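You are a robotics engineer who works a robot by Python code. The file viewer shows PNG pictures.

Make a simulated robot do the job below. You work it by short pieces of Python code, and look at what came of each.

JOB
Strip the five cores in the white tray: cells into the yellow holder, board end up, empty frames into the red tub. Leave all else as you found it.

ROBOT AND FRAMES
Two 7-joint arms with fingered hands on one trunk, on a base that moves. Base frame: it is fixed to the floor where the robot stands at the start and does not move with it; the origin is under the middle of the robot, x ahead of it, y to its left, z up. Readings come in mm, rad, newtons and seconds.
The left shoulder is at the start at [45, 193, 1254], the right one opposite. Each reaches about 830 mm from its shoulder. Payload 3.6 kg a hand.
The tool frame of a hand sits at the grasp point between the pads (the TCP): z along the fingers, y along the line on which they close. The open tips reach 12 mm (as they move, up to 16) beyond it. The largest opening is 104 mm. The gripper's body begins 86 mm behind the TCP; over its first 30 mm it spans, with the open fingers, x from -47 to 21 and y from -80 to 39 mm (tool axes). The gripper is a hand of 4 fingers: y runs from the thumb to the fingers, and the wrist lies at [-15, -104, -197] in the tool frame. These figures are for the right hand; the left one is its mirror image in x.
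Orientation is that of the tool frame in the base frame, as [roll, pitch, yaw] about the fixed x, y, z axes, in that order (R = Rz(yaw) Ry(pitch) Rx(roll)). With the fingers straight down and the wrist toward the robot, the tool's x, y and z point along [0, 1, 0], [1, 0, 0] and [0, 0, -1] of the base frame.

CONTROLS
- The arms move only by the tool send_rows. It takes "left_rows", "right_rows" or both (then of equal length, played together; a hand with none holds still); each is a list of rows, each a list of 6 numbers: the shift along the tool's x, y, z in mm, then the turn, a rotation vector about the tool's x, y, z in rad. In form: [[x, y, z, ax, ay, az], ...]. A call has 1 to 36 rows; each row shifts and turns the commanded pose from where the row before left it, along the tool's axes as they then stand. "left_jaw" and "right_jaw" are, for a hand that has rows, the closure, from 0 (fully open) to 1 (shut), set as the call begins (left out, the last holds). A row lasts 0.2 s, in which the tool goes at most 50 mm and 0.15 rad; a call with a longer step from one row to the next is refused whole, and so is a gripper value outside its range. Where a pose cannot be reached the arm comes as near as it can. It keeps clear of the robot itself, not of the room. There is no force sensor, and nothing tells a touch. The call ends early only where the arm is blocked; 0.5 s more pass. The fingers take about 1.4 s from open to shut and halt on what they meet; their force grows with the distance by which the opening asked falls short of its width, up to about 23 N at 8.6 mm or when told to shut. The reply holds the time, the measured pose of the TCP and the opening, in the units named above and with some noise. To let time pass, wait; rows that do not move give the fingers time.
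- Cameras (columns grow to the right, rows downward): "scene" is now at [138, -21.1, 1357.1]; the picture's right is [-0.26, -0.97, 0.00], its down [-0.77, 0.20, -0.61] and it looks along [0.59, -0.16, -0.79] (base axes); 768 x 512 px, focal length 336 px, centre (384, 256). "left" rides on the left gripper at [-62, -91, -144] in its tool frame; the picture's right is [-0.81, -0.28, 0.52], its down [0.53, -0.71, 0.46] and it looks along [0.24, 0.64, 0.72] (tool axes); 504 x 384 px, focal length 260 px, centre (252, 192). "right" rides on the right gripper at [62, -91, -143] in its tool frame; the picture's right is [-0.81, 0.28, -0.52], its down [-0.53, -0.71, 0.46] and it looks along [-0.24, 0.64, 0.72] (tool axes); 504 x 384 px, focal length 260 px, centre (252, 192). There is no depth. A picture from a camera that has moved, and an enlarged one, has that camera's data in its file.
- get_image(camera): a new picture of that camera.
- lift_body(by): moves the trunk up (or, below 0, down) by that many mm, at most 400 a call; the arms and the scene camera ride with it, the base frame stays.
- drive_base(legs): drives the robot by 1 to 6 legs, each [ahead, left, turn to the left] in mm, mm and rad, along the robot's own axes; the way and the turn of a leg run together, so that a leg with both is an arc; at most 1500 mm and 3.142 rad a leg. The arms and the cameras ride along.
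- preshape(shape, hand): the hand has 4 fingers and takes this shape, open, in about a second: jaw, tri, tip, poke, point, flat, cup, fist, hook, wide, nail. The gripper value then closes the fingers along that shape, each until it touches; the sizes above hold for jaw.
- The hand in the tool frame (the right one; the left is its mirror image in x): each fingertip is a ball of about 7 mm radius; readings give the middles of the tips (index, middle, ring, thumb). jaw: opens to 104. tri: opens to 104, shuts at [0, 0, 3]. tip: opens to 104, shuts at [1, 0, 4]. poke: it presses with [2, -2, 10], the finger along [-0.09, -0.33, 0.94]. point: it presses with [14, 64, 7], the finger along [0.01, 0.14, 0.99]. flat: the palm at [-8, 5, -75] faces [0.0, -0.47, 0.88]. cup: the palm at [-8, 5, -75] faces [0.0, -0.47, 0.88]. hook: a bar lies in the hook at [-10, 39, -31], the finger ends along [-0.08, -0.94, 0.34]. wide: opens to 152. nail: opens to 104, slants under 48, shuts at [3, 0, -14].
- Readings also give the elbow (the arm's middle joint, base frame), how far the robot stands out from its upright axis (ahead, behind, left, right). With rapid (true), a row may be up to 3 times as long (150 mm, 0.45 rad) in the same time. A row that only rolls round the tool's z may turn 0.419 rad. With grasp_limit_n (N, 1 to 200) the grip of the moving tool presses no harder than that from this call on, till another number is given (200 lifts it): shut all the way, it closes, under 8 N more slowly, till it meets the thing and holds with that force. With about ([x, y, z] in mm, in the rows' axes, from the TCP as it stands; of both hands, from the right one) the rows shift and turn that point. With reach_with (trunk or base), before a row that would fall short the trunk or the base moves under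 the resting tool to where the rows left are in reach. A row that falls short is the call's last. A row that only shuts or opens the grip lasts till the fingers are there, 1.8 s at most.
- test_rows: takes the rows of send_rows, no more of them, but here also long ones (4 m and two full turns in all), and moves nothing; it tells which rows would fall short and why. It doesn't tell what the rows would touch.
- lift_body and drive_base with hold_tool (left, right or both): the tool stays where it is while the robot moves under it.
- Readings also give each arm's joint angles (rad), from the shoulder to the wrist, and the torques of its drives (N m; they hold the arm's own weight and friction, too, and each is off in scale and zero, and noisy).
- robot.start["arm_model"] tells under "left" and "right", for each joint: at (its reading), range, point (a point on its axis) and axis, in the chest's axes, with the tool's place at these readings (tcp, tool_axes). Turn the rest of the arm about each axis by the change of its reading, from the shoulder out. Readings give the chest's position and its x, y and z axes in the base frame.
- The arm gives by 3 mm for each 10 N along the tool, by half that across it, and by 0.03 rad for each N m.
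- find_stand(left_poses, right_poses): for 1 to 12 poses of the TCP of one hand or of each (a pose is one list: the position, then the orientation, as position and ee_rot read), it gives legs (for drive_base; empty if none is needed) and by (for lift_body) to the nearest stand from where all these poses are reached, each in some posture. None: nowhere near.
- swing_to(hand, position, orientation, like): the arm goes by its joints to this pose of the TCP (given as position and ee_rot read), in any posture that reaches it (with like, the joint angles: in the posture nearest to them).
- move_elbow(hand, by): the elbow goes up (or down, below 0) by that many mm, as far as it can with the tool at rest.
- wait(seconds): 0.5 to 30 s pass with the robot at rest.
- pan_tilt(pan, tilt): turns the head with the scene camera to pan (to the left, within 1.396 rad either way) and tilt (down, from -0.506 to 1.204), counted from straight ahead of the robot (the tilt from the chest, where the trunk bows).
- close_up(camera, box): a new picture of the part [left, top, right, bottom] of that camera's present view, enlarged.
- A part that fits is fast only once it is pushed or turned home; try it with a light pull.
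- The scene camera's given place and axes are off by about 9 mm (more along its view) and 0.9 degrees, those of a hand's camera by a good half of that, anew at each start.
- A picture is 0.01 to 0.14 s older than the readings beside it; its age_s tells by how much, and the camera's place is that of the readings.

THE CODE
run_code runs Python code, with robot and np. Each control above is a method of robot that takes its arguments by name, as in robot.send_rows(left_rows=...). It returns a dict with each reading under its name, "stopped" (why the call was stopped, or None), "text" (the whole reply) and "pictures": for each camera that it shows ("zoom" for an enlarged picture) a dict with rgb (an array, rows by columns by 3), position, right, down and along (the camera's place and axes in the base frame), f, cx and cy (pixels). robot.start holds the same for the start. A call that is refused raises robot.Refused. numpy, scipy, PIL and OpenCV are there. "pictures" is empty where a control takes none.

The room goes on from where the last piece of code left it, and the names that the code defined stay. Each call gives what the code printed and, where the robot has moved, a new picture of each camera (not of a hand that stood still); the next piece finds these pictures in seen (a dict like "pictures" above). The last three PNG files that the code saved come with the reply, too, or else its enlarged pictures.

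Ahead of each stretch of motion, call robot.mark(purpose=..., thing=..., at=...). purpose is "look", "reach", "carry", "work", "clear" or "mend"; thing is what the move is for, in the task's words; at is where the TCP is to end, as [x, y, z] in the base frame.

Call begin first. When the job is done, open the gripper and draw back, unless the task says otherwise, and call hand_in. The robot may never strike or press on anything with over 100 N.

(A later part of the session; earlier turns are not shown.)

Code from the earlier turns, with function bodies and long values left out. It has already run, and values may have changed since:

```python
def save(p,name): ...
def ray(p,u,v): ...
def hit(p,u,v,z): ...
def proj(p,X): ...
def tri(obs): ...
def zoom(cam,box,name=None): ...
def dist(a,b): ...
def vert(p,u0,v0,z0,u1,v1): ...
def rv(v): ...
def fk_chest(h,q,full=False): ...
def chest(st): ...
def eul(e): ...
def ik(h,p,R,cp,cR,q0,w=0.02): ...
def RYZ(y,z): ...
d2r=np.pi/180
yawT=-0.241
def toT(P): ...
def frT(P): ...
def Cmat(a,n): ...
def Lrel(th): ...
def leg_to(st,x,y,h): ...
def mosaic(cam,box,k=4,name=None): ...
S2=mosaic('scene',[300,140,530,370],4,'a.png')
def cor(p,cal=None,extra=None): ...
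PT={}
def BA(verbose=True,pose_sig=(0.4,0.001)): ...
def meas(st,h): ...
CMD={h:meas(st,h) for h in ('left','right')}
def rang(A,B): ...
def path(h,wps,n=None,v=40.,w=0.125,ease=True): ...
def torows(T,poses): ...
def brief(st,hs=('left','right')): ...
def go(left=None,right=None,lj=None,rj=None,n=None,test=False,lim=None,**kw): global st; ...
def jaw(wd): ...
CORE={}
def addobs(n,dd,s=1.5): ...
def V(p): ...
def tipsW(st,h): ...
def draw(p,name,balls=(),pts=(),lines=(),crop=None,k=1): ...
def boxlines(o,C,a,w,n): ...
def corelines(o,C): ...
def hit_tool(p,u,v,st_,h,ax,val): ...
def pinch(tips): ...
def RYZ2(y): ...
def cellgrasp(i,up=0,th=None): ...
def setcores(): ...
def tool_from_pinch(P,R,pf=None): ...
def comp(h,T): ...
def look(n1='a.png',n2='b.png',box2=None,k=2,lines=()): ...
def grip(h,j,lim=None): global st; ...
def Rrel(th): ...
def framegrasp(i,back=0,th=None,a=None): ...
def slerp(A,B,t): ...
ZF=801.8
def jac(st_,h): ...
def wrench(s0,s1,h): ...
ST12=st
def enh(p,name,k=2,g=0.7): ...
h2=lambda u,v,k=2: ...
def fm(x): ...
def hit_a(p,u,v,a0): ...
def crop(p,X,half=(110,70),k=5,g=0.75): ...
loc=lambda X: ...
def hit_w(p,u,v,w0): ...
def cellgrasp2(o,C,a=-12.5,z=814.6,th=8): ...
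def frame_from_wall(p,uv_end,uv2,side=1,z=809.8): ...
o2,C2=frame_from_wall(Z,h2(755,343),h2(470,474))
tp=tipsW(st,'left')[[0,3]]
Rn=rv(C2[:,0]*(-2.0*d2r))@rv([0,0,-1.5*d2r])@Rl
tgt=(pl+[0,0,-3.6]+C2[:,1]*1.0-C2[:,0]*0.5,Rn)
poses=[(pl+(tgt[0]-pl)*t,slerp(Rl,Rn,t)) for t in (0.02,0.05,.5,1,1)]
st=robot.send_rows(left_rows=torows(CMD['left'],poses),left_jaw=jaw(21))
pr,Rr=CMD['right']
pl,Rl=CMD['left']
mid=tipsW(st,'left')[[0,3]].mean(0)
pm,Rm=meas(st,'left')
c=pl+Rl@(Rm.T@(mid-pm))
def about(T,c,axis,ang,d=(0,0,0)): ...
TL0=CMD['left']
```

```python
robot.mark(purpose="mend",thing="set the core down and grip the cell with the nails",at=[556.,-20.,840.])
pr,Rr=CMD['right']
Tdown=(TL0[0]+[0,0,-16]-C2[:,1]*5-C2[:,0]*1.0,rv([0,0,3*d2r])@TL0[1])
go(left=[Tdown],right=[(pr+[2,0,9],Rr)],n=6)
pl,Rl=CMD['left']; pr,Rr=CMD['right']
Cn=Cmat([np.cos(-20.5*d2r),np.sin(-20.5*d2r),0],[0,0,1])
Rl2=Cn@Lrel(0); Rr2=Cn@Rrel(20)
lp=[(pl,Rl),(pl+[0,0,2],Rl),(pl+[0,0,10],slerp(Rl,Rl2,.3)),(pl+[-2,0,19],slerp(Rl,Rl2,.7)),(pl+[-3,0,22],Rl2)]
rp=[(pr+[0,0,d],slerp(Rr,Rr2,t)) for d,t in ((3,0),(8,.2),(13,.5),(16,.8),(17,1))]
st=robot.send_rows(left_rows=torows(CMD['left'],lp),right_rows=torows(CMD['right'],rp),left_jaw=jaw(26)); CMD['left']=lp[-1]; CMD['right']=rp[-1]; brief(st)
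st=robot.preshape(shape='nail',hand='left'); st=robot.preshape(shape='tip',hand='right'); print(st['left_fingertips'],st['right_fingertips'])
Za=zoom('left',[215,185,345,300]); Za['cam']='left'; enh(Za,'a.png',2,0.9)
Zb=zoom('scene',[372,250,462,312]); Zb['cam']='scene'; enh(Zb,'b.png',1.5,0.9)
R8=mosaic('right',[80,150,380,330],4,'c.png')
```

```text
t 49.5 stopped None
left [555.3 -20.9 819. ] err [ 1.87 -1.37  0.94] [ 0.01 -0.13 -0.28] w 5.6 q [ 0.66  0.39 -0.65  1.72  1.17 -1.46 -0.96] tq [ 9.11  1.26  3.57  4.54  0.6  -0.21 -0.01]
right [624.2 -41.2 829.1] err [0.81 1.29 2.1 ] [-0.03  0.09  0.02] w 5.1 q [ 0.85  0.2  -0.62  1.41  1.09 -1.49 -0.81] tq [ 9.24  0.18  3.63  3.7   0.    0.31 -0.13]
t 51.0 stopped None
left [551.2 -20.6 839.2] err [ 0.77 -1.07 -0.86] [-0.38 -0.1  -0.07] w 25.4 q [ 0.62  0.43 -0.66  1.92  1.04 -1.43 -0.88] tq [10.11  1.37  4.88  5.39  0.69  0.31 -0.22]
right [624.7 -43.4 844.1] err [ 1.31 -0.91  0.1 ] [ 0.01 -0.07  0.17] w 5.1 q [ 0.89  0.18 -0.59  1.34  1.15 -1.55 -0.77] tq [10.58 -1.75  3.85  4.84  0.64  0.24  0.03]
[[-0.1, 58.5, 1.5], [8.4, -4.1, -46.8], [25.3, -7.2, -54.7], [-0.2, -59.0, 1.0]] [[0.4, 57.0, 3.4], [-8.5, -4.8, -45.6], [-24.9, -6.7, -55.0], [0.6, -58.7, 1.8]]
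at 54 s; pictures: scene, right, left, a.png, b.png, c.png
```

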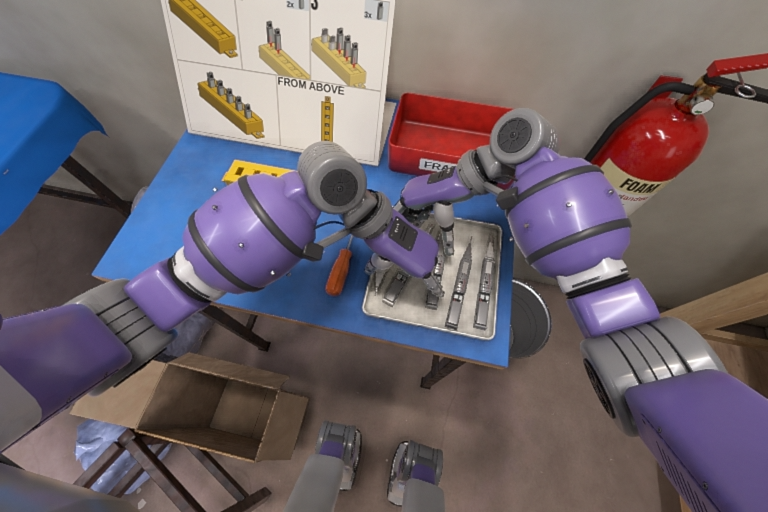

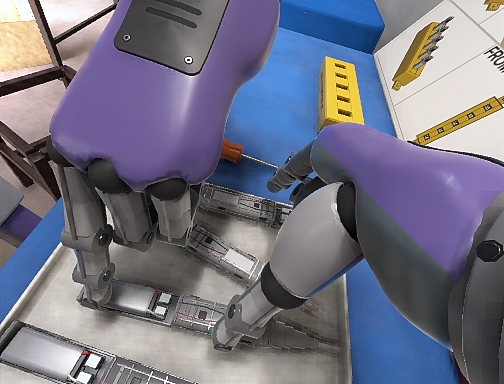

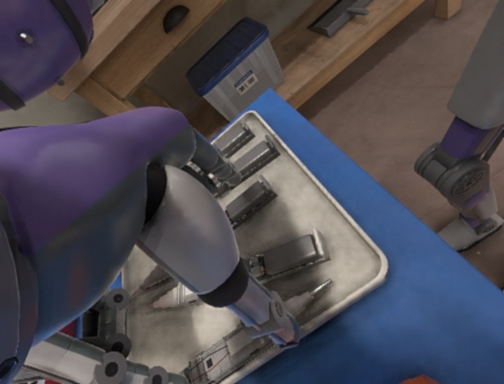

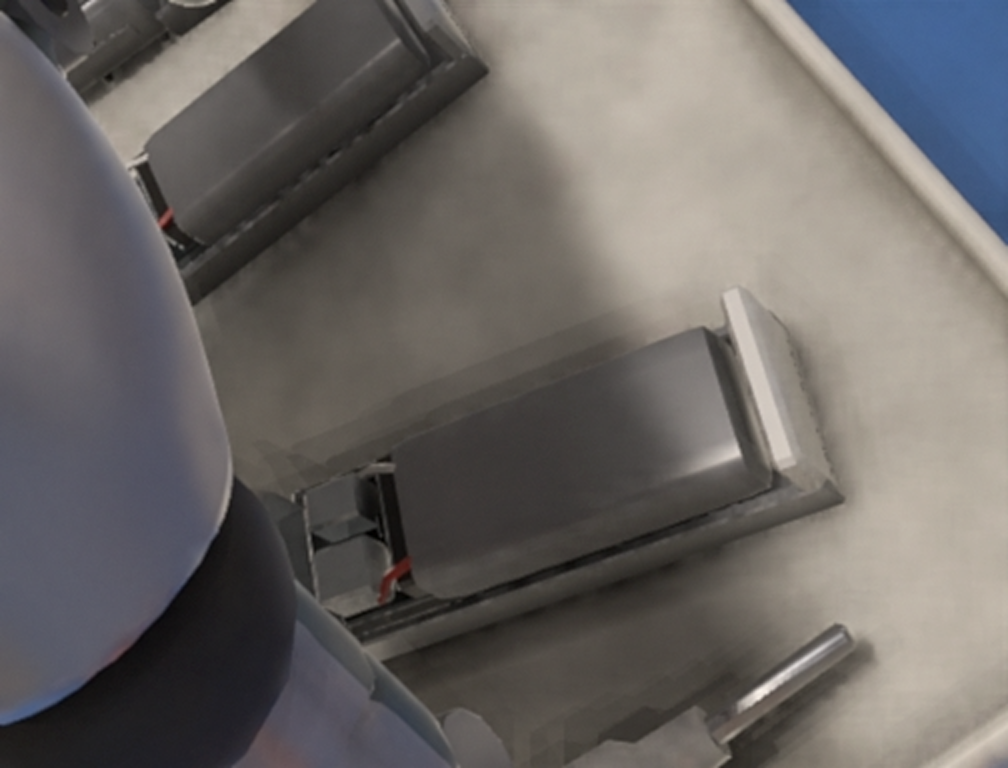

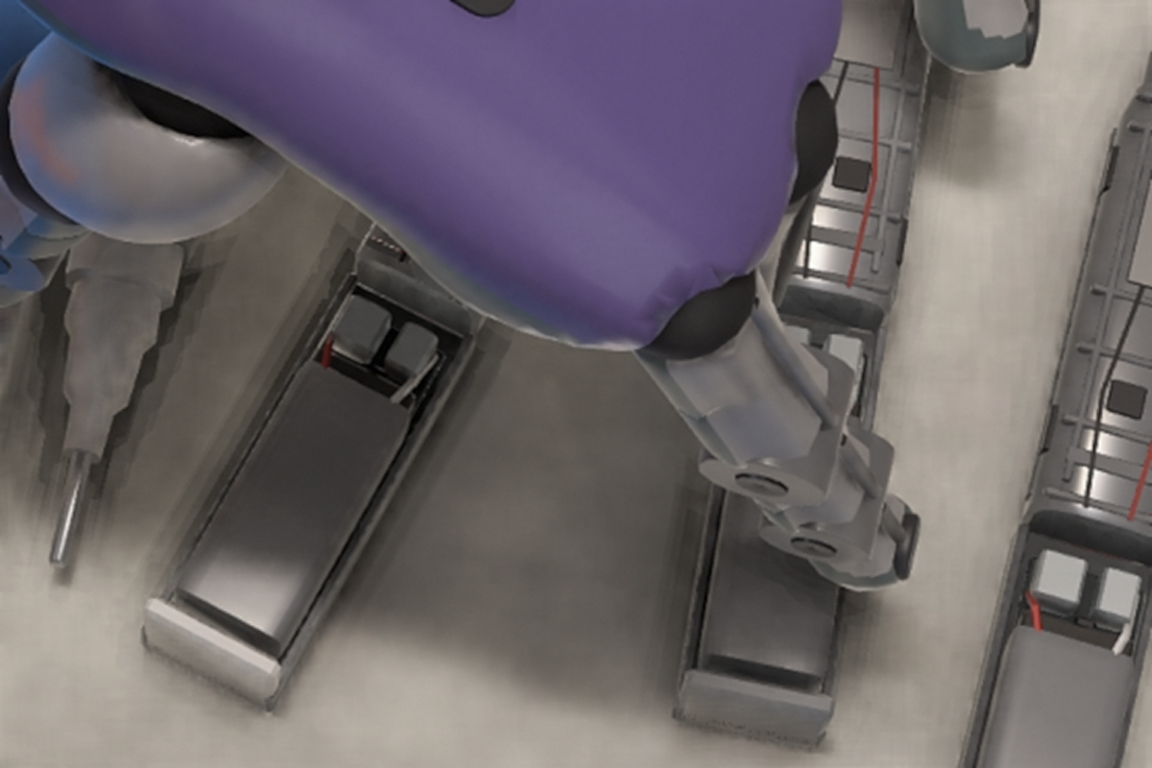

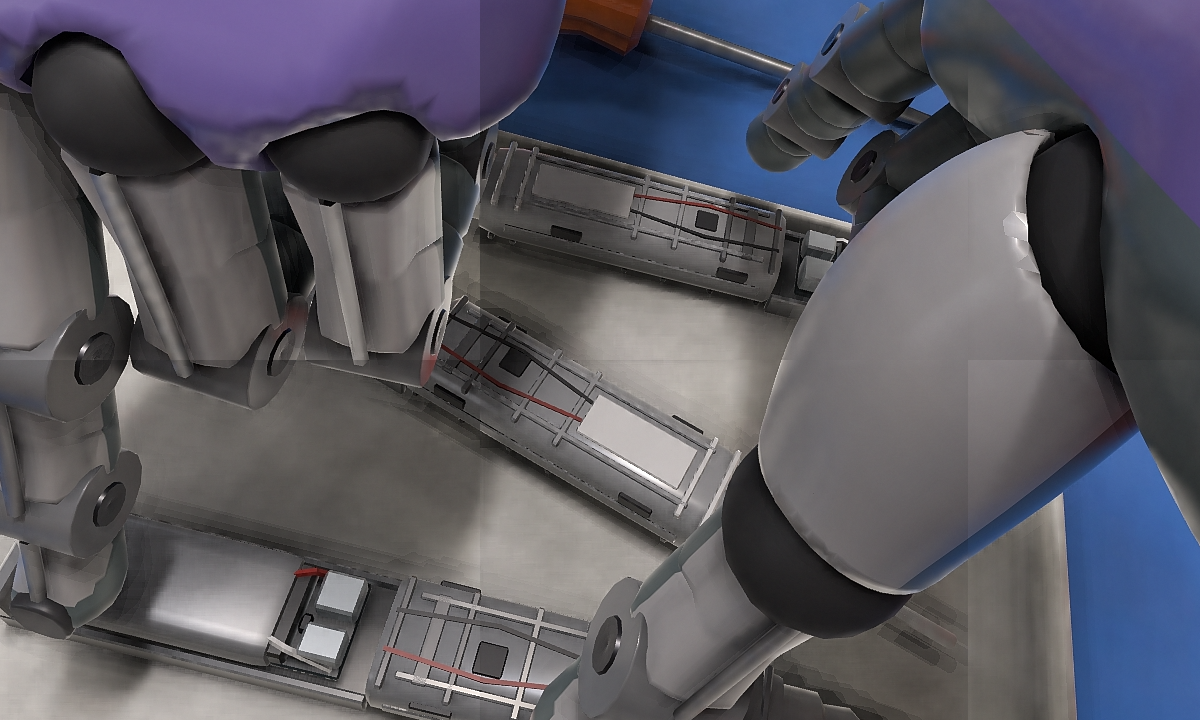

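```python
ZC=815.2
cr=hit(V(Zb),*h2(363,322,1.5),ZC); cw=hit(V(Zb),*h2(411,347,1.5),ZC); lab=hit(V(R8),637,441,818.3)
print(tri([(V(Za),*h2(350,565)),(V(Zb),*h2(363,322,1.5))]),tri([(V(Za),*h2(337,503)),(V(Zb),*h2(411,347,1.5))]))
m=(cr+cw)/2; C2=Cmat(np.r_[(lab-m)[:2],0],[0,0,1]); o2=np.r_[m[:2],ZF]; CORE[2]=(o2,C2); print(o2,np.degrees(np.arctan2(C2[1,0],C2[0,0])),np.linalg.norm((lab-m)[:2]))
t1=hit(V(Zb),*h2(59,562,1.5),810); print('t1',t1,PT['t1'])
s2=V(S2)
tray=[hit(s2,u,v,812) for u,v in ((352,263),(806,343),(776,803),(247,692))]
print([toT(x) for x in tray])
for i in range(1,6):
    o,C=CORE[i]; print(i,toT(o+C[:,0]*-51),toT(o+C[:,0]*-15),toT(o+C[:,0]*75),toT(o+C[:,0]*123))
print(toT(t1))
```

```text
(array([570.04, -14.5 , 816.02]), [0.5, 0.5]) (array([566.6 , -20.98, 815.75]), [0.3, 0.3])
[569.   -17.91 801.8 ] -28.48000266907868 55.0125867031775
t1 [539.    27.31 810.  ] [539.84  24.03 810.44]
[array([695.33, 171.79, 812.  ]), array([698.48, -41.38, 812.  ]), array([483.77, -43.39, 812.  ]), array([481.87, 169.18, 812.  ])]
1 [692.75 156.37 801.8 ] [656.76 155.5  801.8 ] [566.78 153.34 801.8 ] [518.8  152.19 801.8 ]
2 [507.5  131.33 801.8 ] [542.32 122.21 801.8 ] [629.39  99.42 801.8 ] [675.82  87.26 801.8 ]
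3 [516.34  61.2  801.8 ] [552.34  61.22 801.8 ] [642.34  61.29 801.8 ] [690.34  61.33 801.8 ]
4 [491.27  25.11 801.8 ] [527.13  21.97 801.8 ] [616.79  14.12 801.8 ] [664.61   9.93 801.8 ]
5 [500.49 -20.18 801.8 ] [536.48 -21.33 801.8 ] [626.43 -24.22 801.8 ] [674.4  -25.76 801.8 ]
[516.9  155.17 810.  ]
at 54 s; pictures: none, as the robot has not moved
```

```python
PRt=(np.array([0,0,3.5]),np.eye(3))
def bodygrasp(o,C,a=42,z=817.3,th=20): return tool_from_pinch(np.array([*(o+C@np.array([a,0,0]))[:2],z]),C@Rrel(th),PRt)
PN=(np.array([-2.5,-0.2,-14.8]),RYZ2(np.array([-1.0,35,0.6])))
def nailgrasp(o,C,a=-15,z=817.5,th=0): return tool_from_pinch(np.array([*(o+C@np.array([a,0,0]))[:2],z]),C@Lrel(th),PN)
yw=yawT+1.5*d2r; Cw=Cmat([np.cos(yw),np.sin(yw),0],[0,0,1]); ow=frT([529,114,ZF])+Cw[:,0]*15
Tg=bodygrasp(o2,C2); Tn=nailgrasp(ow,Cw,z=842); print(Tg[0],Tn[0])
robot.mark(purpose="mend",thing="set the second core straight in the tray",at=[float(v) for v in Tg[0]])
Tgc=comp('right',Tg); p0,R0_=CMD['right']
S_=((.15,0),(.4,0),(.7,0),(.9,0),(1,0.05),(1,.25),(1,.55),(1,.85),(1,1))
rp=[(p0+(Tgc[0]-p0)*np.array([s,s,t]),slerp(R0_,Tgc[1],s)) for s,t in S_]
Tnc=comp('left',Tn); p0,R0_=CMD['left']
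lp=[(p0+(Tnc[0]-p0)*np.array([s,s,t]),slerp(R0_,Tnc[1],s)) for s,t in S_]
a=dict(left_rows=torows(CMD['left'],lp),right_rows=torows(CMD['right'],rp)); print(robot.test_rows(**a)['text'])
st=robot.send_rows(**a,left_jaw=jaw(24),right_jaw=jaw(29)); CMD['left']=lp[-1]; CMD['right']=rp[-1]; brief(st); print(meas(st,'right')[0]-Tg[0],tipsW(st,'right')[[0,3]])
R8=mosaic('right',[130,150,380,330],4,'c.png')
```

```text
[606.97 -38.51 820.59] [543.29 -16.46 827.2 ]
every row is in reach
left fingertips at the last pose, as now bent (base frame): [[532.0, -74.0, 826.0], [553.0, -14.0, 874.0], [569.0, -14.0, 882.0], [554.0, 42.0, 826.0]]
right fingertips at the last pose, as now bent (base frame): [[634.0, 14.0, 819.0], [626.0, -53.0, 862.0], [640.0, -64.0, 864.0], [578.0, -89.0, 819.0]]
t 56.8 stopped None
left [543.3 -16.4 827.7] err [ 0.78 -1.11 -0.57] [-0.27 -0.1   0.06] w 23.8 q [ 0.51  0.44 -0.62  1.98  0.93 -1.35 -0.76] tq [ 7.99  2.12  4.29  6.56  0.57  0.43 -0.16]
right [606.7 -37.  820.1] err [ 0.93  0.4  -0.79] [-0.38 -0.01  0.16] w 29.2 q [ 0.77  0.23 -0.6   1.47  1.09 -1.43 -0.64] tq [ 9.4  -1.32  3.81  4.93  0.65  0.3   0.03]
[-0.27  1.51 -0.49] [[616.06 -18.09 816.58]
 [594.87 -56.99 816.99]]
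at 57 s; pictures: scene, right, left, c.png
```

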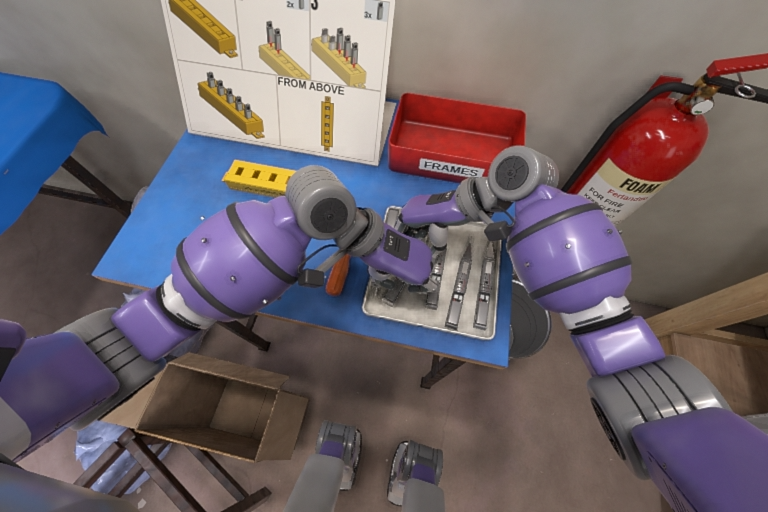

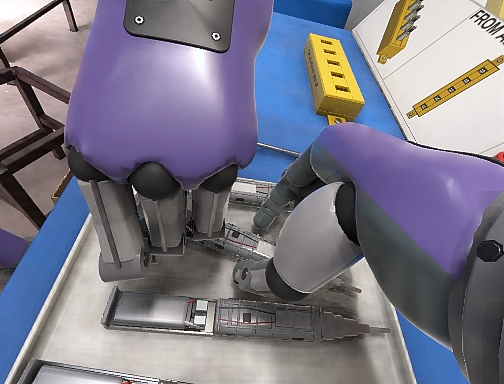

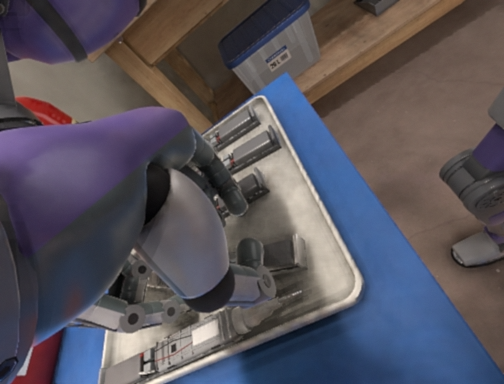

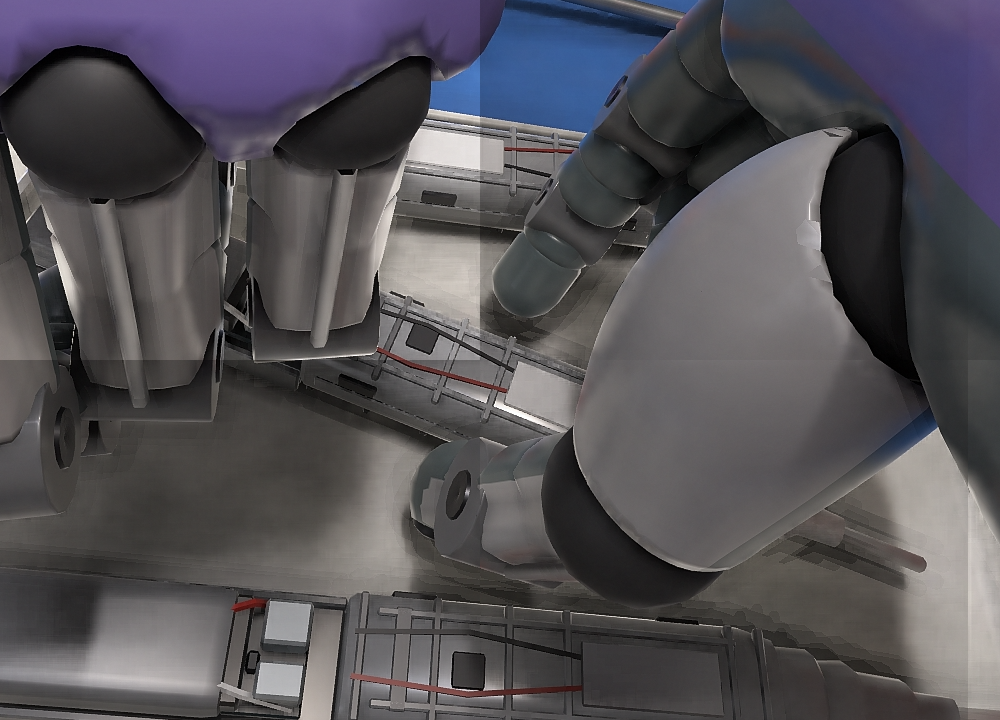

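```python
grip('right',1,23); ST20=st
tp=tipsW(st,'right')[[0,3]]; print(tp,C2.T@(tp.mean(0)-o2))
p0,R0_=CMD['right']; Q=Cw@C2.T
p1=ow+Q@(p0-o2); R1=Q@R0_
go(right=[(p0*.6+p1*.4+[0,0,2.5],slerp(R0_,R1,.4)),(p1+[0,0,-1.5],R1)],n=7)
Za=zoom('left',[215,185,345,300]); Za['cam']='left'; enh(Za,'a.png',2,0.9)
Zb=zoom('scene',[372,260,452,322]); Zb['cam']='scene'; enh(Zb,'b.png',1.5,0.9)
R8=mosaic('right',[80,150,380,330],4,'c.png')
```

```text
t 57.9 stopped None
right [606.8 -37.2 820.2] err [ 1.03  0.2  -0.69] [-0.38 -0.01  0.16] w 17.5 q [ 0.77  0.23 -0.6   1.47  1.09 -1.43 -0.64] tq [ 9.25 -1.11  3.85  4.71  0.7   0.39 -0.01]
[[1.2, 14.5, 3.9], [-9.4, -3.9, -49.0], [-24.9, -7.4, -57.4], [0.3, -14.1, 1.8]]
[[611.56 -23.3  816.88]
 [599.28 -49.17 818.67]] [40.75  1.26 15.97]
t 59.7 stopped None
right [597.6 -26.3 820.3] err [1.29 0.93 0.91] [-0.02 -0.13  0.08] w 15.1 q [ 0.87  0.18 -0.68  1.33  1.17 -1.55 -0.86] tq [ 9.24 -1.4   3.17  4.4   0.45  0.28  0.03]
at 60 s; pictures: scene, right, a.png, b.png, c.png
```

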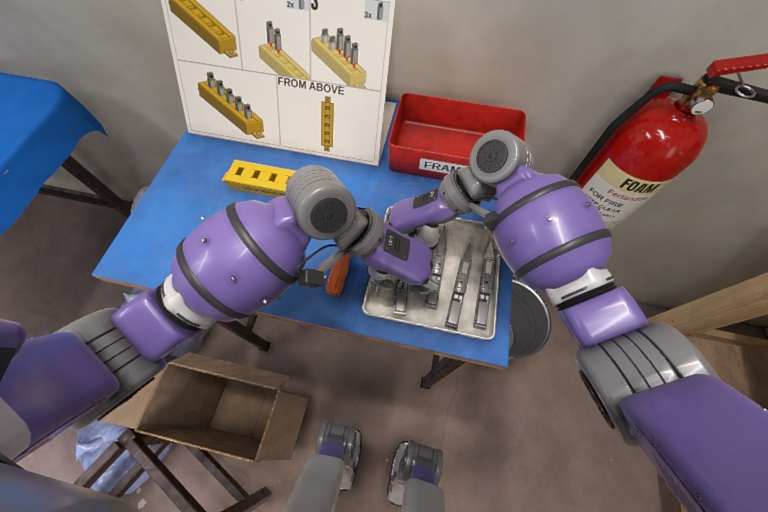

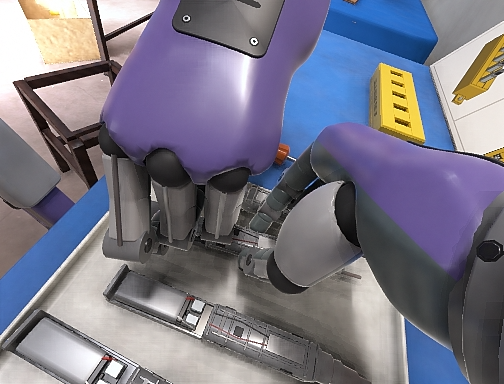

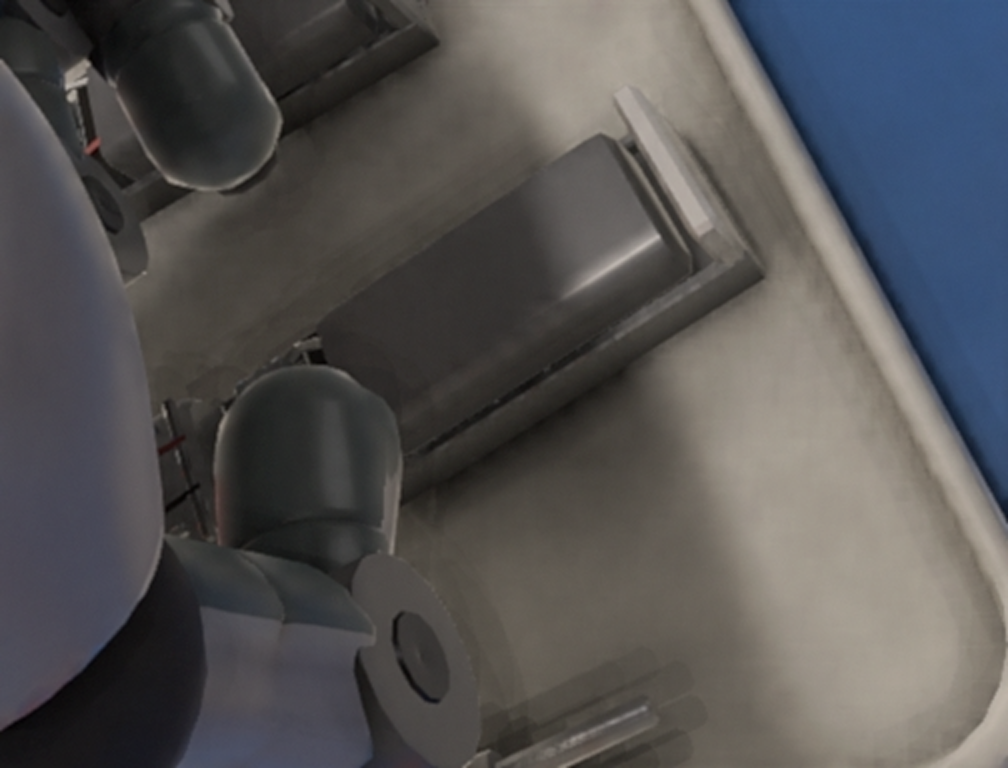

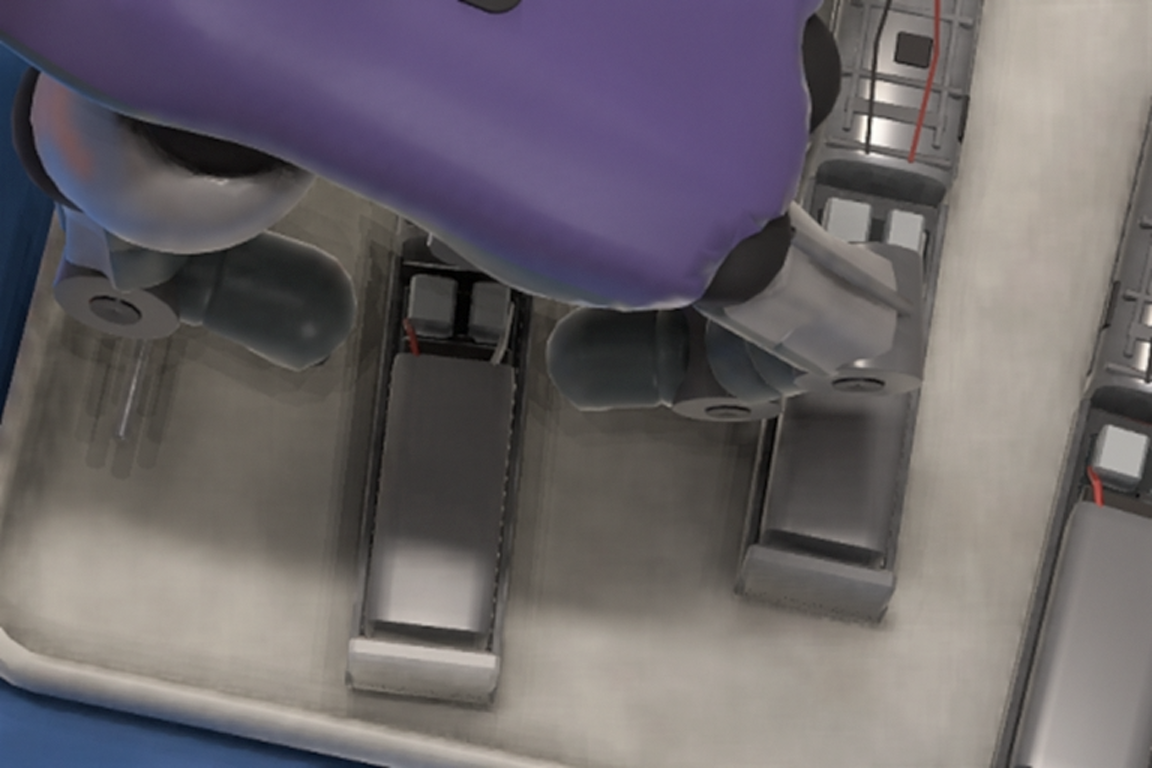

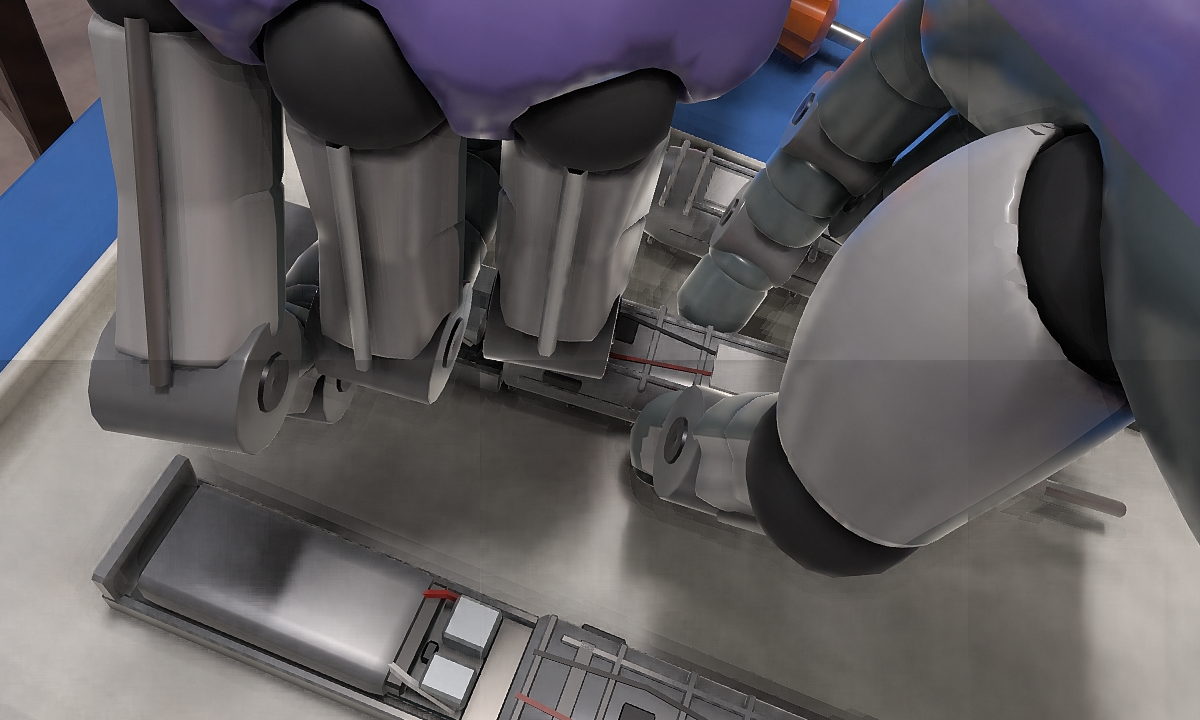

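```python
cr=hit(V(Zb),*h2(434,300,1.5),815.2); cw=hit(V(Zb),*h2(489,305,1.5),815.2); e=hit(V(Zb),*h2(425,646,1.5),817)
m=(cr+cw)/2; C2=Cmat(np.r_[(m-e)[:2],0],[0,0,1]); o2=np.r_[m[:2],ZF]; CORE[2]=(o2,C2); print(o2,np.degrees(np.arctan2(C2[1,0],C2[0,0])),np.linalg.norm((m-e)[:2]))
print(tri([(V(Za),*h2(702,232)),(V(Zb),*h2(355,646,1.5))]),tri([(V(Za),*h2(626,93)),(V(Zb),*h2(495,659,1.5))]))
print(frame_from_wall(Za,h2(748,250),h2(420,462),z=807.6)[0])
Tn=nailgrasp(o2,C2,z=821.0); print(Tn[0])
robot.mark(purpose="look",thing="touch the cell's top with the nails",at=[float(v) for v in Tn[0]])
Tnc=comp('left',Tn); p0,R0_=CMD['left']; pr,Rr=CMD['right']
S_=((.3,0.05),(.7,.2),(1,.45),(1,.7),(1,.87),(1,1))
lp=[(p0+(Tnc[0]-p0)*np.array([s,s,t]),slerp(R0_,Tnc[1],s)) for s,t in S_]
rp=[(pr+[0,0,-4*s],Rr) for s,t in S_]
ST21=st
st=robot.send_rows(left_rows=torows(CMD['left'],lp),right_rows=torows(CMD['right'],rp),left_jaw=jaw(4)); CMD['left']=lp[-1]; CMD['right']=rp[-1]; brief(st); print(meas(st,'left')[0]-Tn[0],tipsW(st,'left')[[0,3]],st['left_fingertips'])
print(wrench(ST21,st,'left')[0],wrench(ST21,st,'right')[0])
Za=zoom('left',[205,185,325,280]); Za['cam']='left'; enh(Za,'a.png',2,0.7)
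Zb=zoom('scene',[372,260,452,322]); Zb['cam']='scene'; enh(Zb,'b.png',1.5,0.7)
```

```text
[555.36 -19.   801.8 ] -8.461832781882043 48.796437927835306
(array([508.52,  -3.14, 815.1 ]), [0.7, 0.7]) (array([505.59, -20.96, 816.52]), [0.3, 0.3])
[556.22 -19.85 801.8 ]
[542.95 -17.54 806.2 ]
t 61.4 stopped None
left [542.1 -17.7 807.7] err [-0.17 -1.27  1.03] [-0.19 -0.14  0.12] w 3.5 q [ 0.47  0.43 -0.62  1.94  0.88 -1.28 -0.74] tq [ 6.65  2.83  3.46  4.59  0.15 -0.11 -0.21]
right [597.7 -27.8 818.6] err [ 1.39 -0.57  3.21] [ 0.06 -0.27 -0.01] w 15.7 q [ 0.87  0.18 -0.68  1.33  1.18 -1.54 -0.87] tq [ 7.4  -0.54  1.61  2.99 -0.17  0.16 -0.12]
[-0.85 -0.16  1.5 ] [[536.9  -20.81 824.97]
 [539.68 -10.05 825.57]] [[-4.8, 4.0, -17.2], [8.8, -2.9, -51.2], [25.1, -7.3, -58.8], [-3.3, -7.0, -18.0]]
[ 0.53 -1.13  4.31] [ 0.68 -0.41  5.86]
at 61 s; pictures: scene, left, a.png, b.png
```

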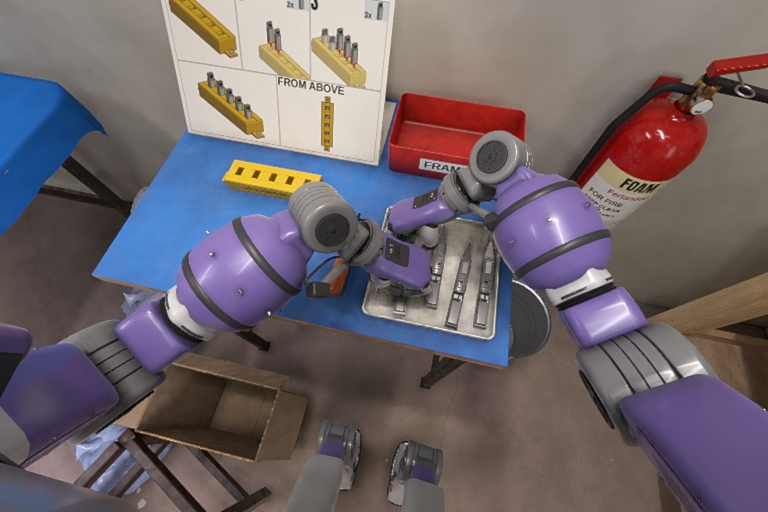

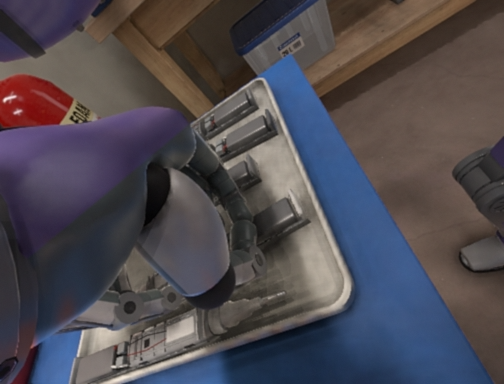

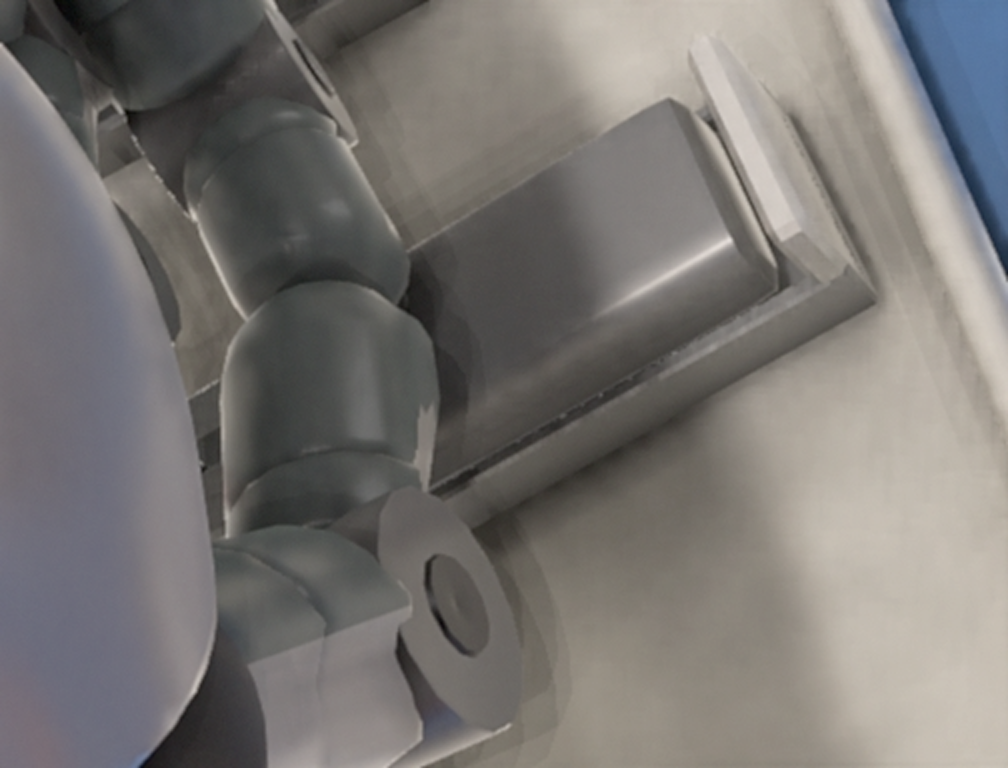

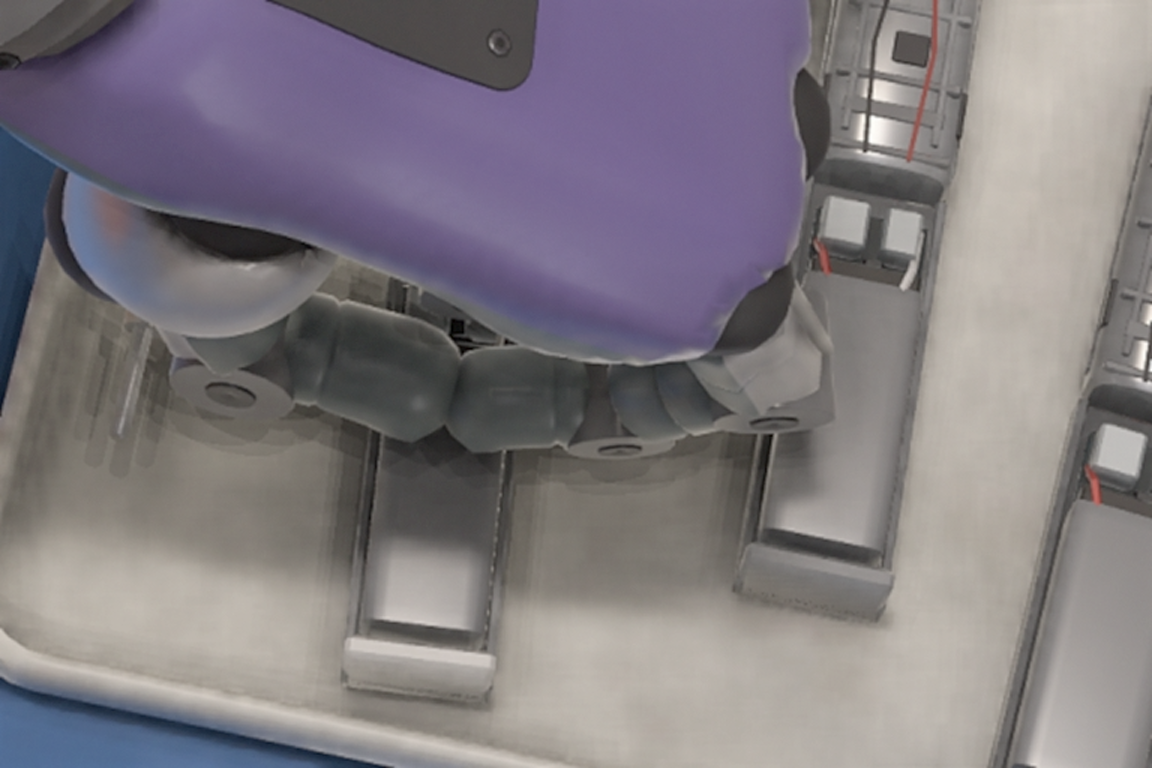

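```python
robot.mark(purpose="reach",thing="cell's sides with the nails",at=[543.,-18.,806.])
p0,R0_=CMD['left']
lp=[(p0+[0.5*s,-0.7*s,d],R0_) for s,d in ((0,3.5),(0,4.5),(.5,3),(1,0.5),(1,-0.3))]
st=robot.send_rows(left_rows=torows(CMD['left'],lp),left_jaw=jaw(23)); CMD['left']=lp[-1]; brief(st); print(tipsW(st,'left')[[0,3]],st['left_fingertips']); ST22=st
print(wrench(ST21,st,'left')[0])
Za=zoom('left',[205,185,325,280]); Za['cam']='left'; enh(Za,'c.png',2,0.7)
grip('left',1,20); print(tipsW(st,'left')[[0,3]]); ST23=st
Za=zoom('left',[205,185,325,280]); Za['cam']='left'; enh(Za,'a.png',2,0.7)
Zb=zoom('scene',[372,260,452,322]); Zb['cam']='scene'; enh(Zb,'b.png',1.5,0.7)
```

```text
t 62.6 stopped None
left [543.8 -18.2 805.3] err [ 1.03 -1.07 -1.07] [ 0.15 -0.18  0.12] w 26.0 q [ 0.47  0.43 -0.62  1.93  0.88 -1.28 -0.74] tq [ 7.44  0.84  3.52  6.71  0.47  0.49 -0.2 ]
right [597.6 -27.3 818.6] err [ 1.29 -0.07  3.21] [ 0.1  -0.34  0.14] w 15.6 q [ 0.87  0.18 -0.68  1.33  1.18 -1.54 -0.87] tq [ 7.81 -0.12  2.1   2.94 -0.27  0.18 -0.09]
[[539.11 -36.53 818.02]
 [544.42   1.44 820.27]] [[-2.5, 18.9, -12.5], [8.8, -2.9, -47.2], [25.3, -7.4, -55.2], [-1.7, -19.4, -15.2]]
[0.27 1.03 0.99]
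t 64.3 stopped None
left [544.1 -16.7 806.6] err [1.33 0.43 0.23] [ 0.03 -0.28  0.01] w 8.2 q [ 0.47  0.43 -0.62  1.94  0.88 -1.28 -0.75] tq [ 6.82  0.35  2.56  6.15  0.69  0.48 -0.11]
[[-4.6, 9.9, -11.2], [9.2, -2.6, -53.6], [24.7, -6.7, -60.6], [-3.0, -15.7, -14.0]]
[[538.34 -25.82 817.92]
 [543.    -0.56 820.38]]
at 64 s; pictures: scene, left, c.png, a.png, b.png
```

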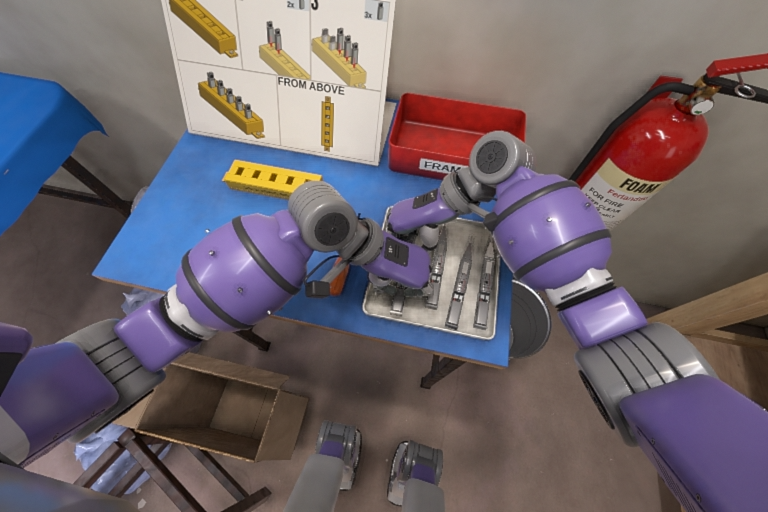

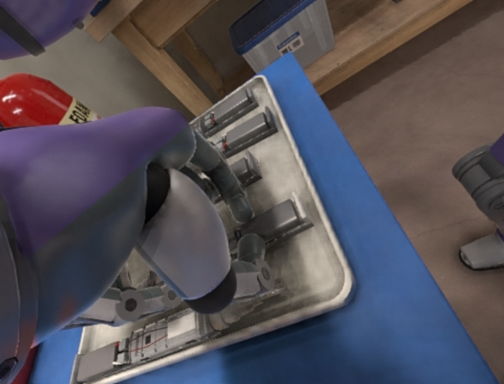

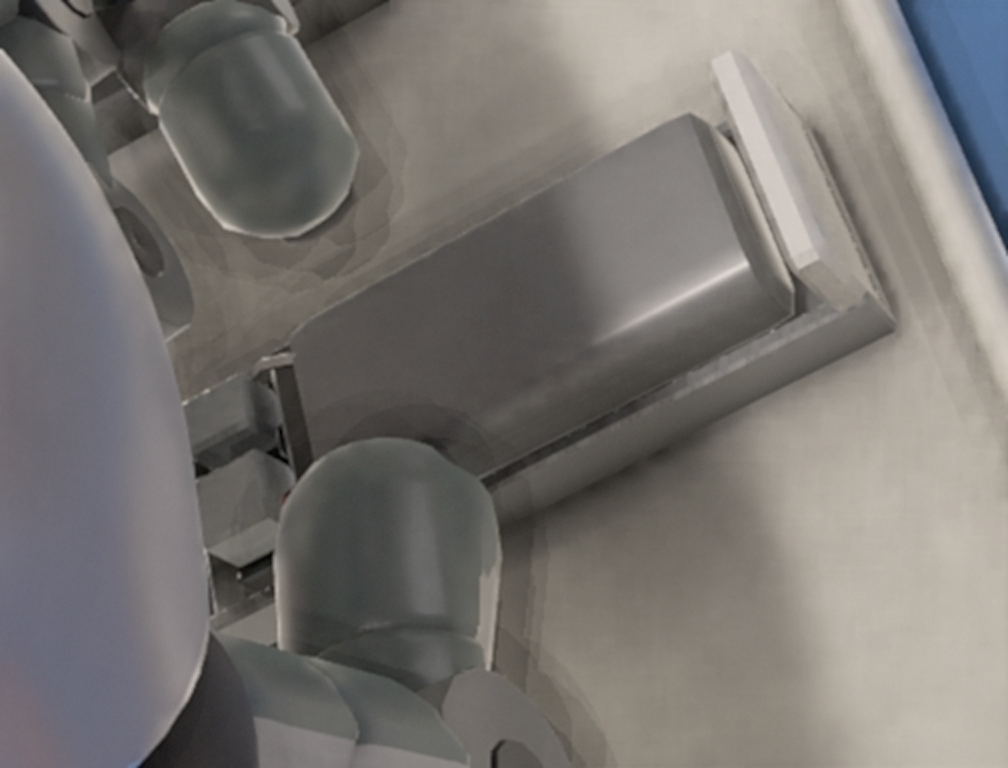

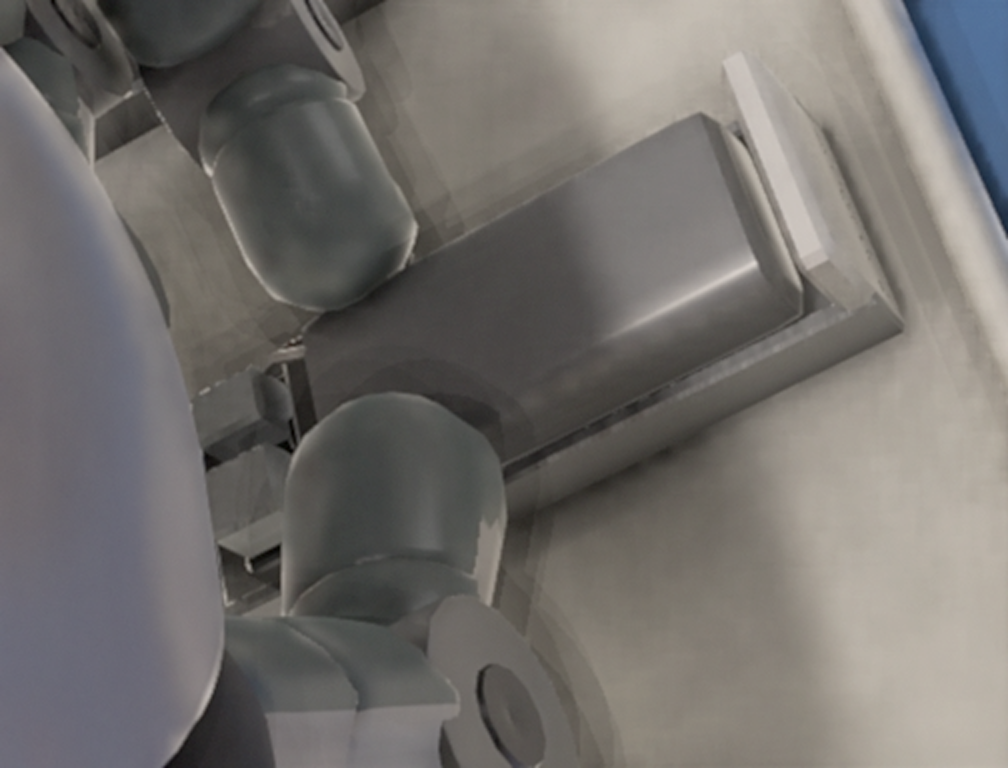

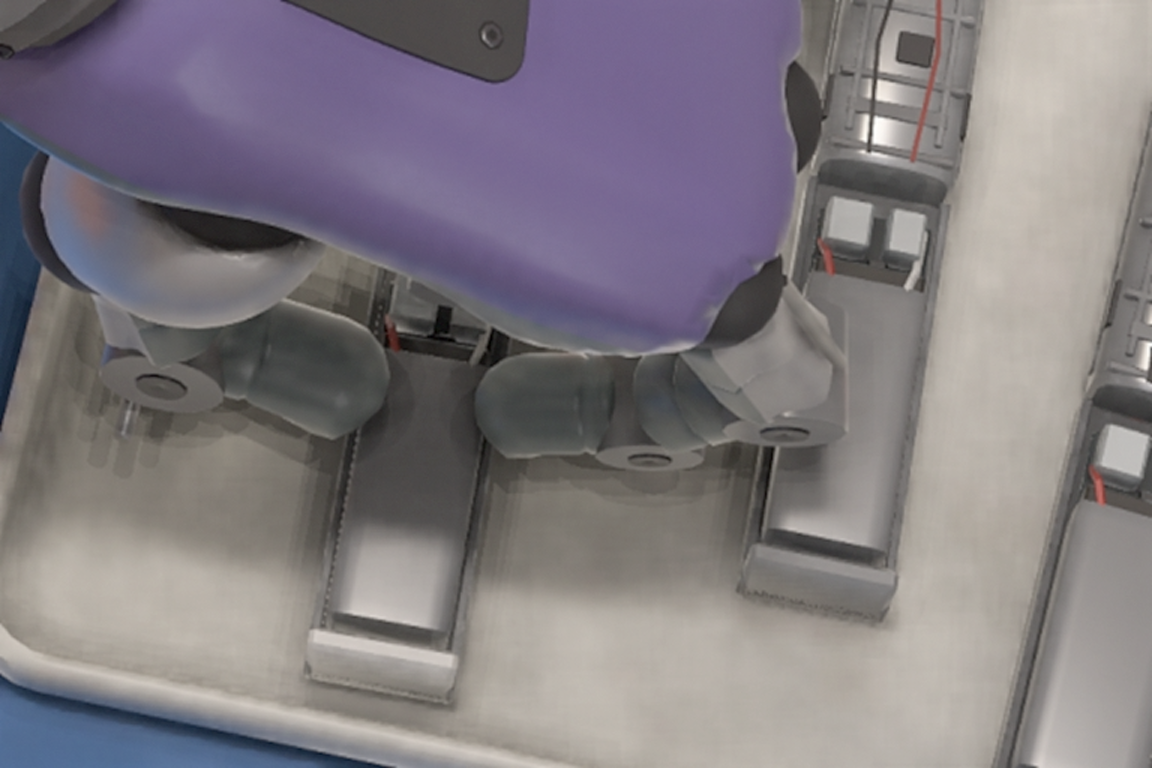

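```python
p0,R0_=CMD['left']; pm,Rm=meas(st,'left'); tp=tipsW(st,'left')[[0,3]]
c=p0+R0_@(Rm.T@(tp[1]-pm))
Tq=about(CMD['left'],c,C2[:,0],-5,np.array([0,0,0.3])+C2[:,0]*0.5)
lp=[(p0+(Tq[0]-p0)*t,slerp(R0_,Tq[1],t)) for t in (0.02,.1,.7,1)]
st=robot.send_rows(left_rows=torows(CMD['left'],lp),left_jaw=jaw(21)); CMD['left']=lp[-1]; brief(st,['left']); print(tipsW(st,'left')[[0,3]],st['left_fingertips']); ST22=st
grip('left',1,20); print(tipsW(st,'left')[[0,3]]); ST23=st
Za=zoom('left',[205,185,325,280]); Za['cam']='left'; enh(Za,'a.png',2,0.7)
Zb=zoom('scene',[372,260,452,322]); Zb['cam']='scene'; enh(Zb,'b.png',1.5,0.7)
```

```text
t 65.6 stopped None
left [544.3 -19.  806.8] err [ 1.21 -0.67 -1.3 ] [-0.06 -0.18 -0.14] w 23.9 q [ 0.44  0.45 -0.58  1.92  0.97 -1.2  -0.82] tq [ 7.65  2.06  4.07  6.6   0.49  0.49 -0.14]
[[539.15 -34.82 821.96]
 [545.15   4.76 820.05]] [[-3.2, 17.8, -13.4], [8.7, -4.4, -48.6], [25.5, -7.5, -56.1], [-2.1, -22.2, -15.6]]
t 67.0 stopped None
left [545.1 -19.4 808.5] err [ 2.01 -1.07  0.4 ] [-0.06 -0.18 -0.14] w 9.0 q [ 0.44  0.45 -0.58  1.93  0.97 -1.21 -0.82] tq [ 7.15  1.41  3.37  6.21  0.73  0.46 -0.11]
[[-3.7, 9.4, -12.2], [8.3, -4.4, -51.2], [25.8, -7.0, -58.0], [-3.2, -15.9, -13.8]]
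[[540.46 -26.99 821.61]
 [544.06  -1.91 820.61]]
at 67 s; pictures: scene, left, a.png, b.png
```

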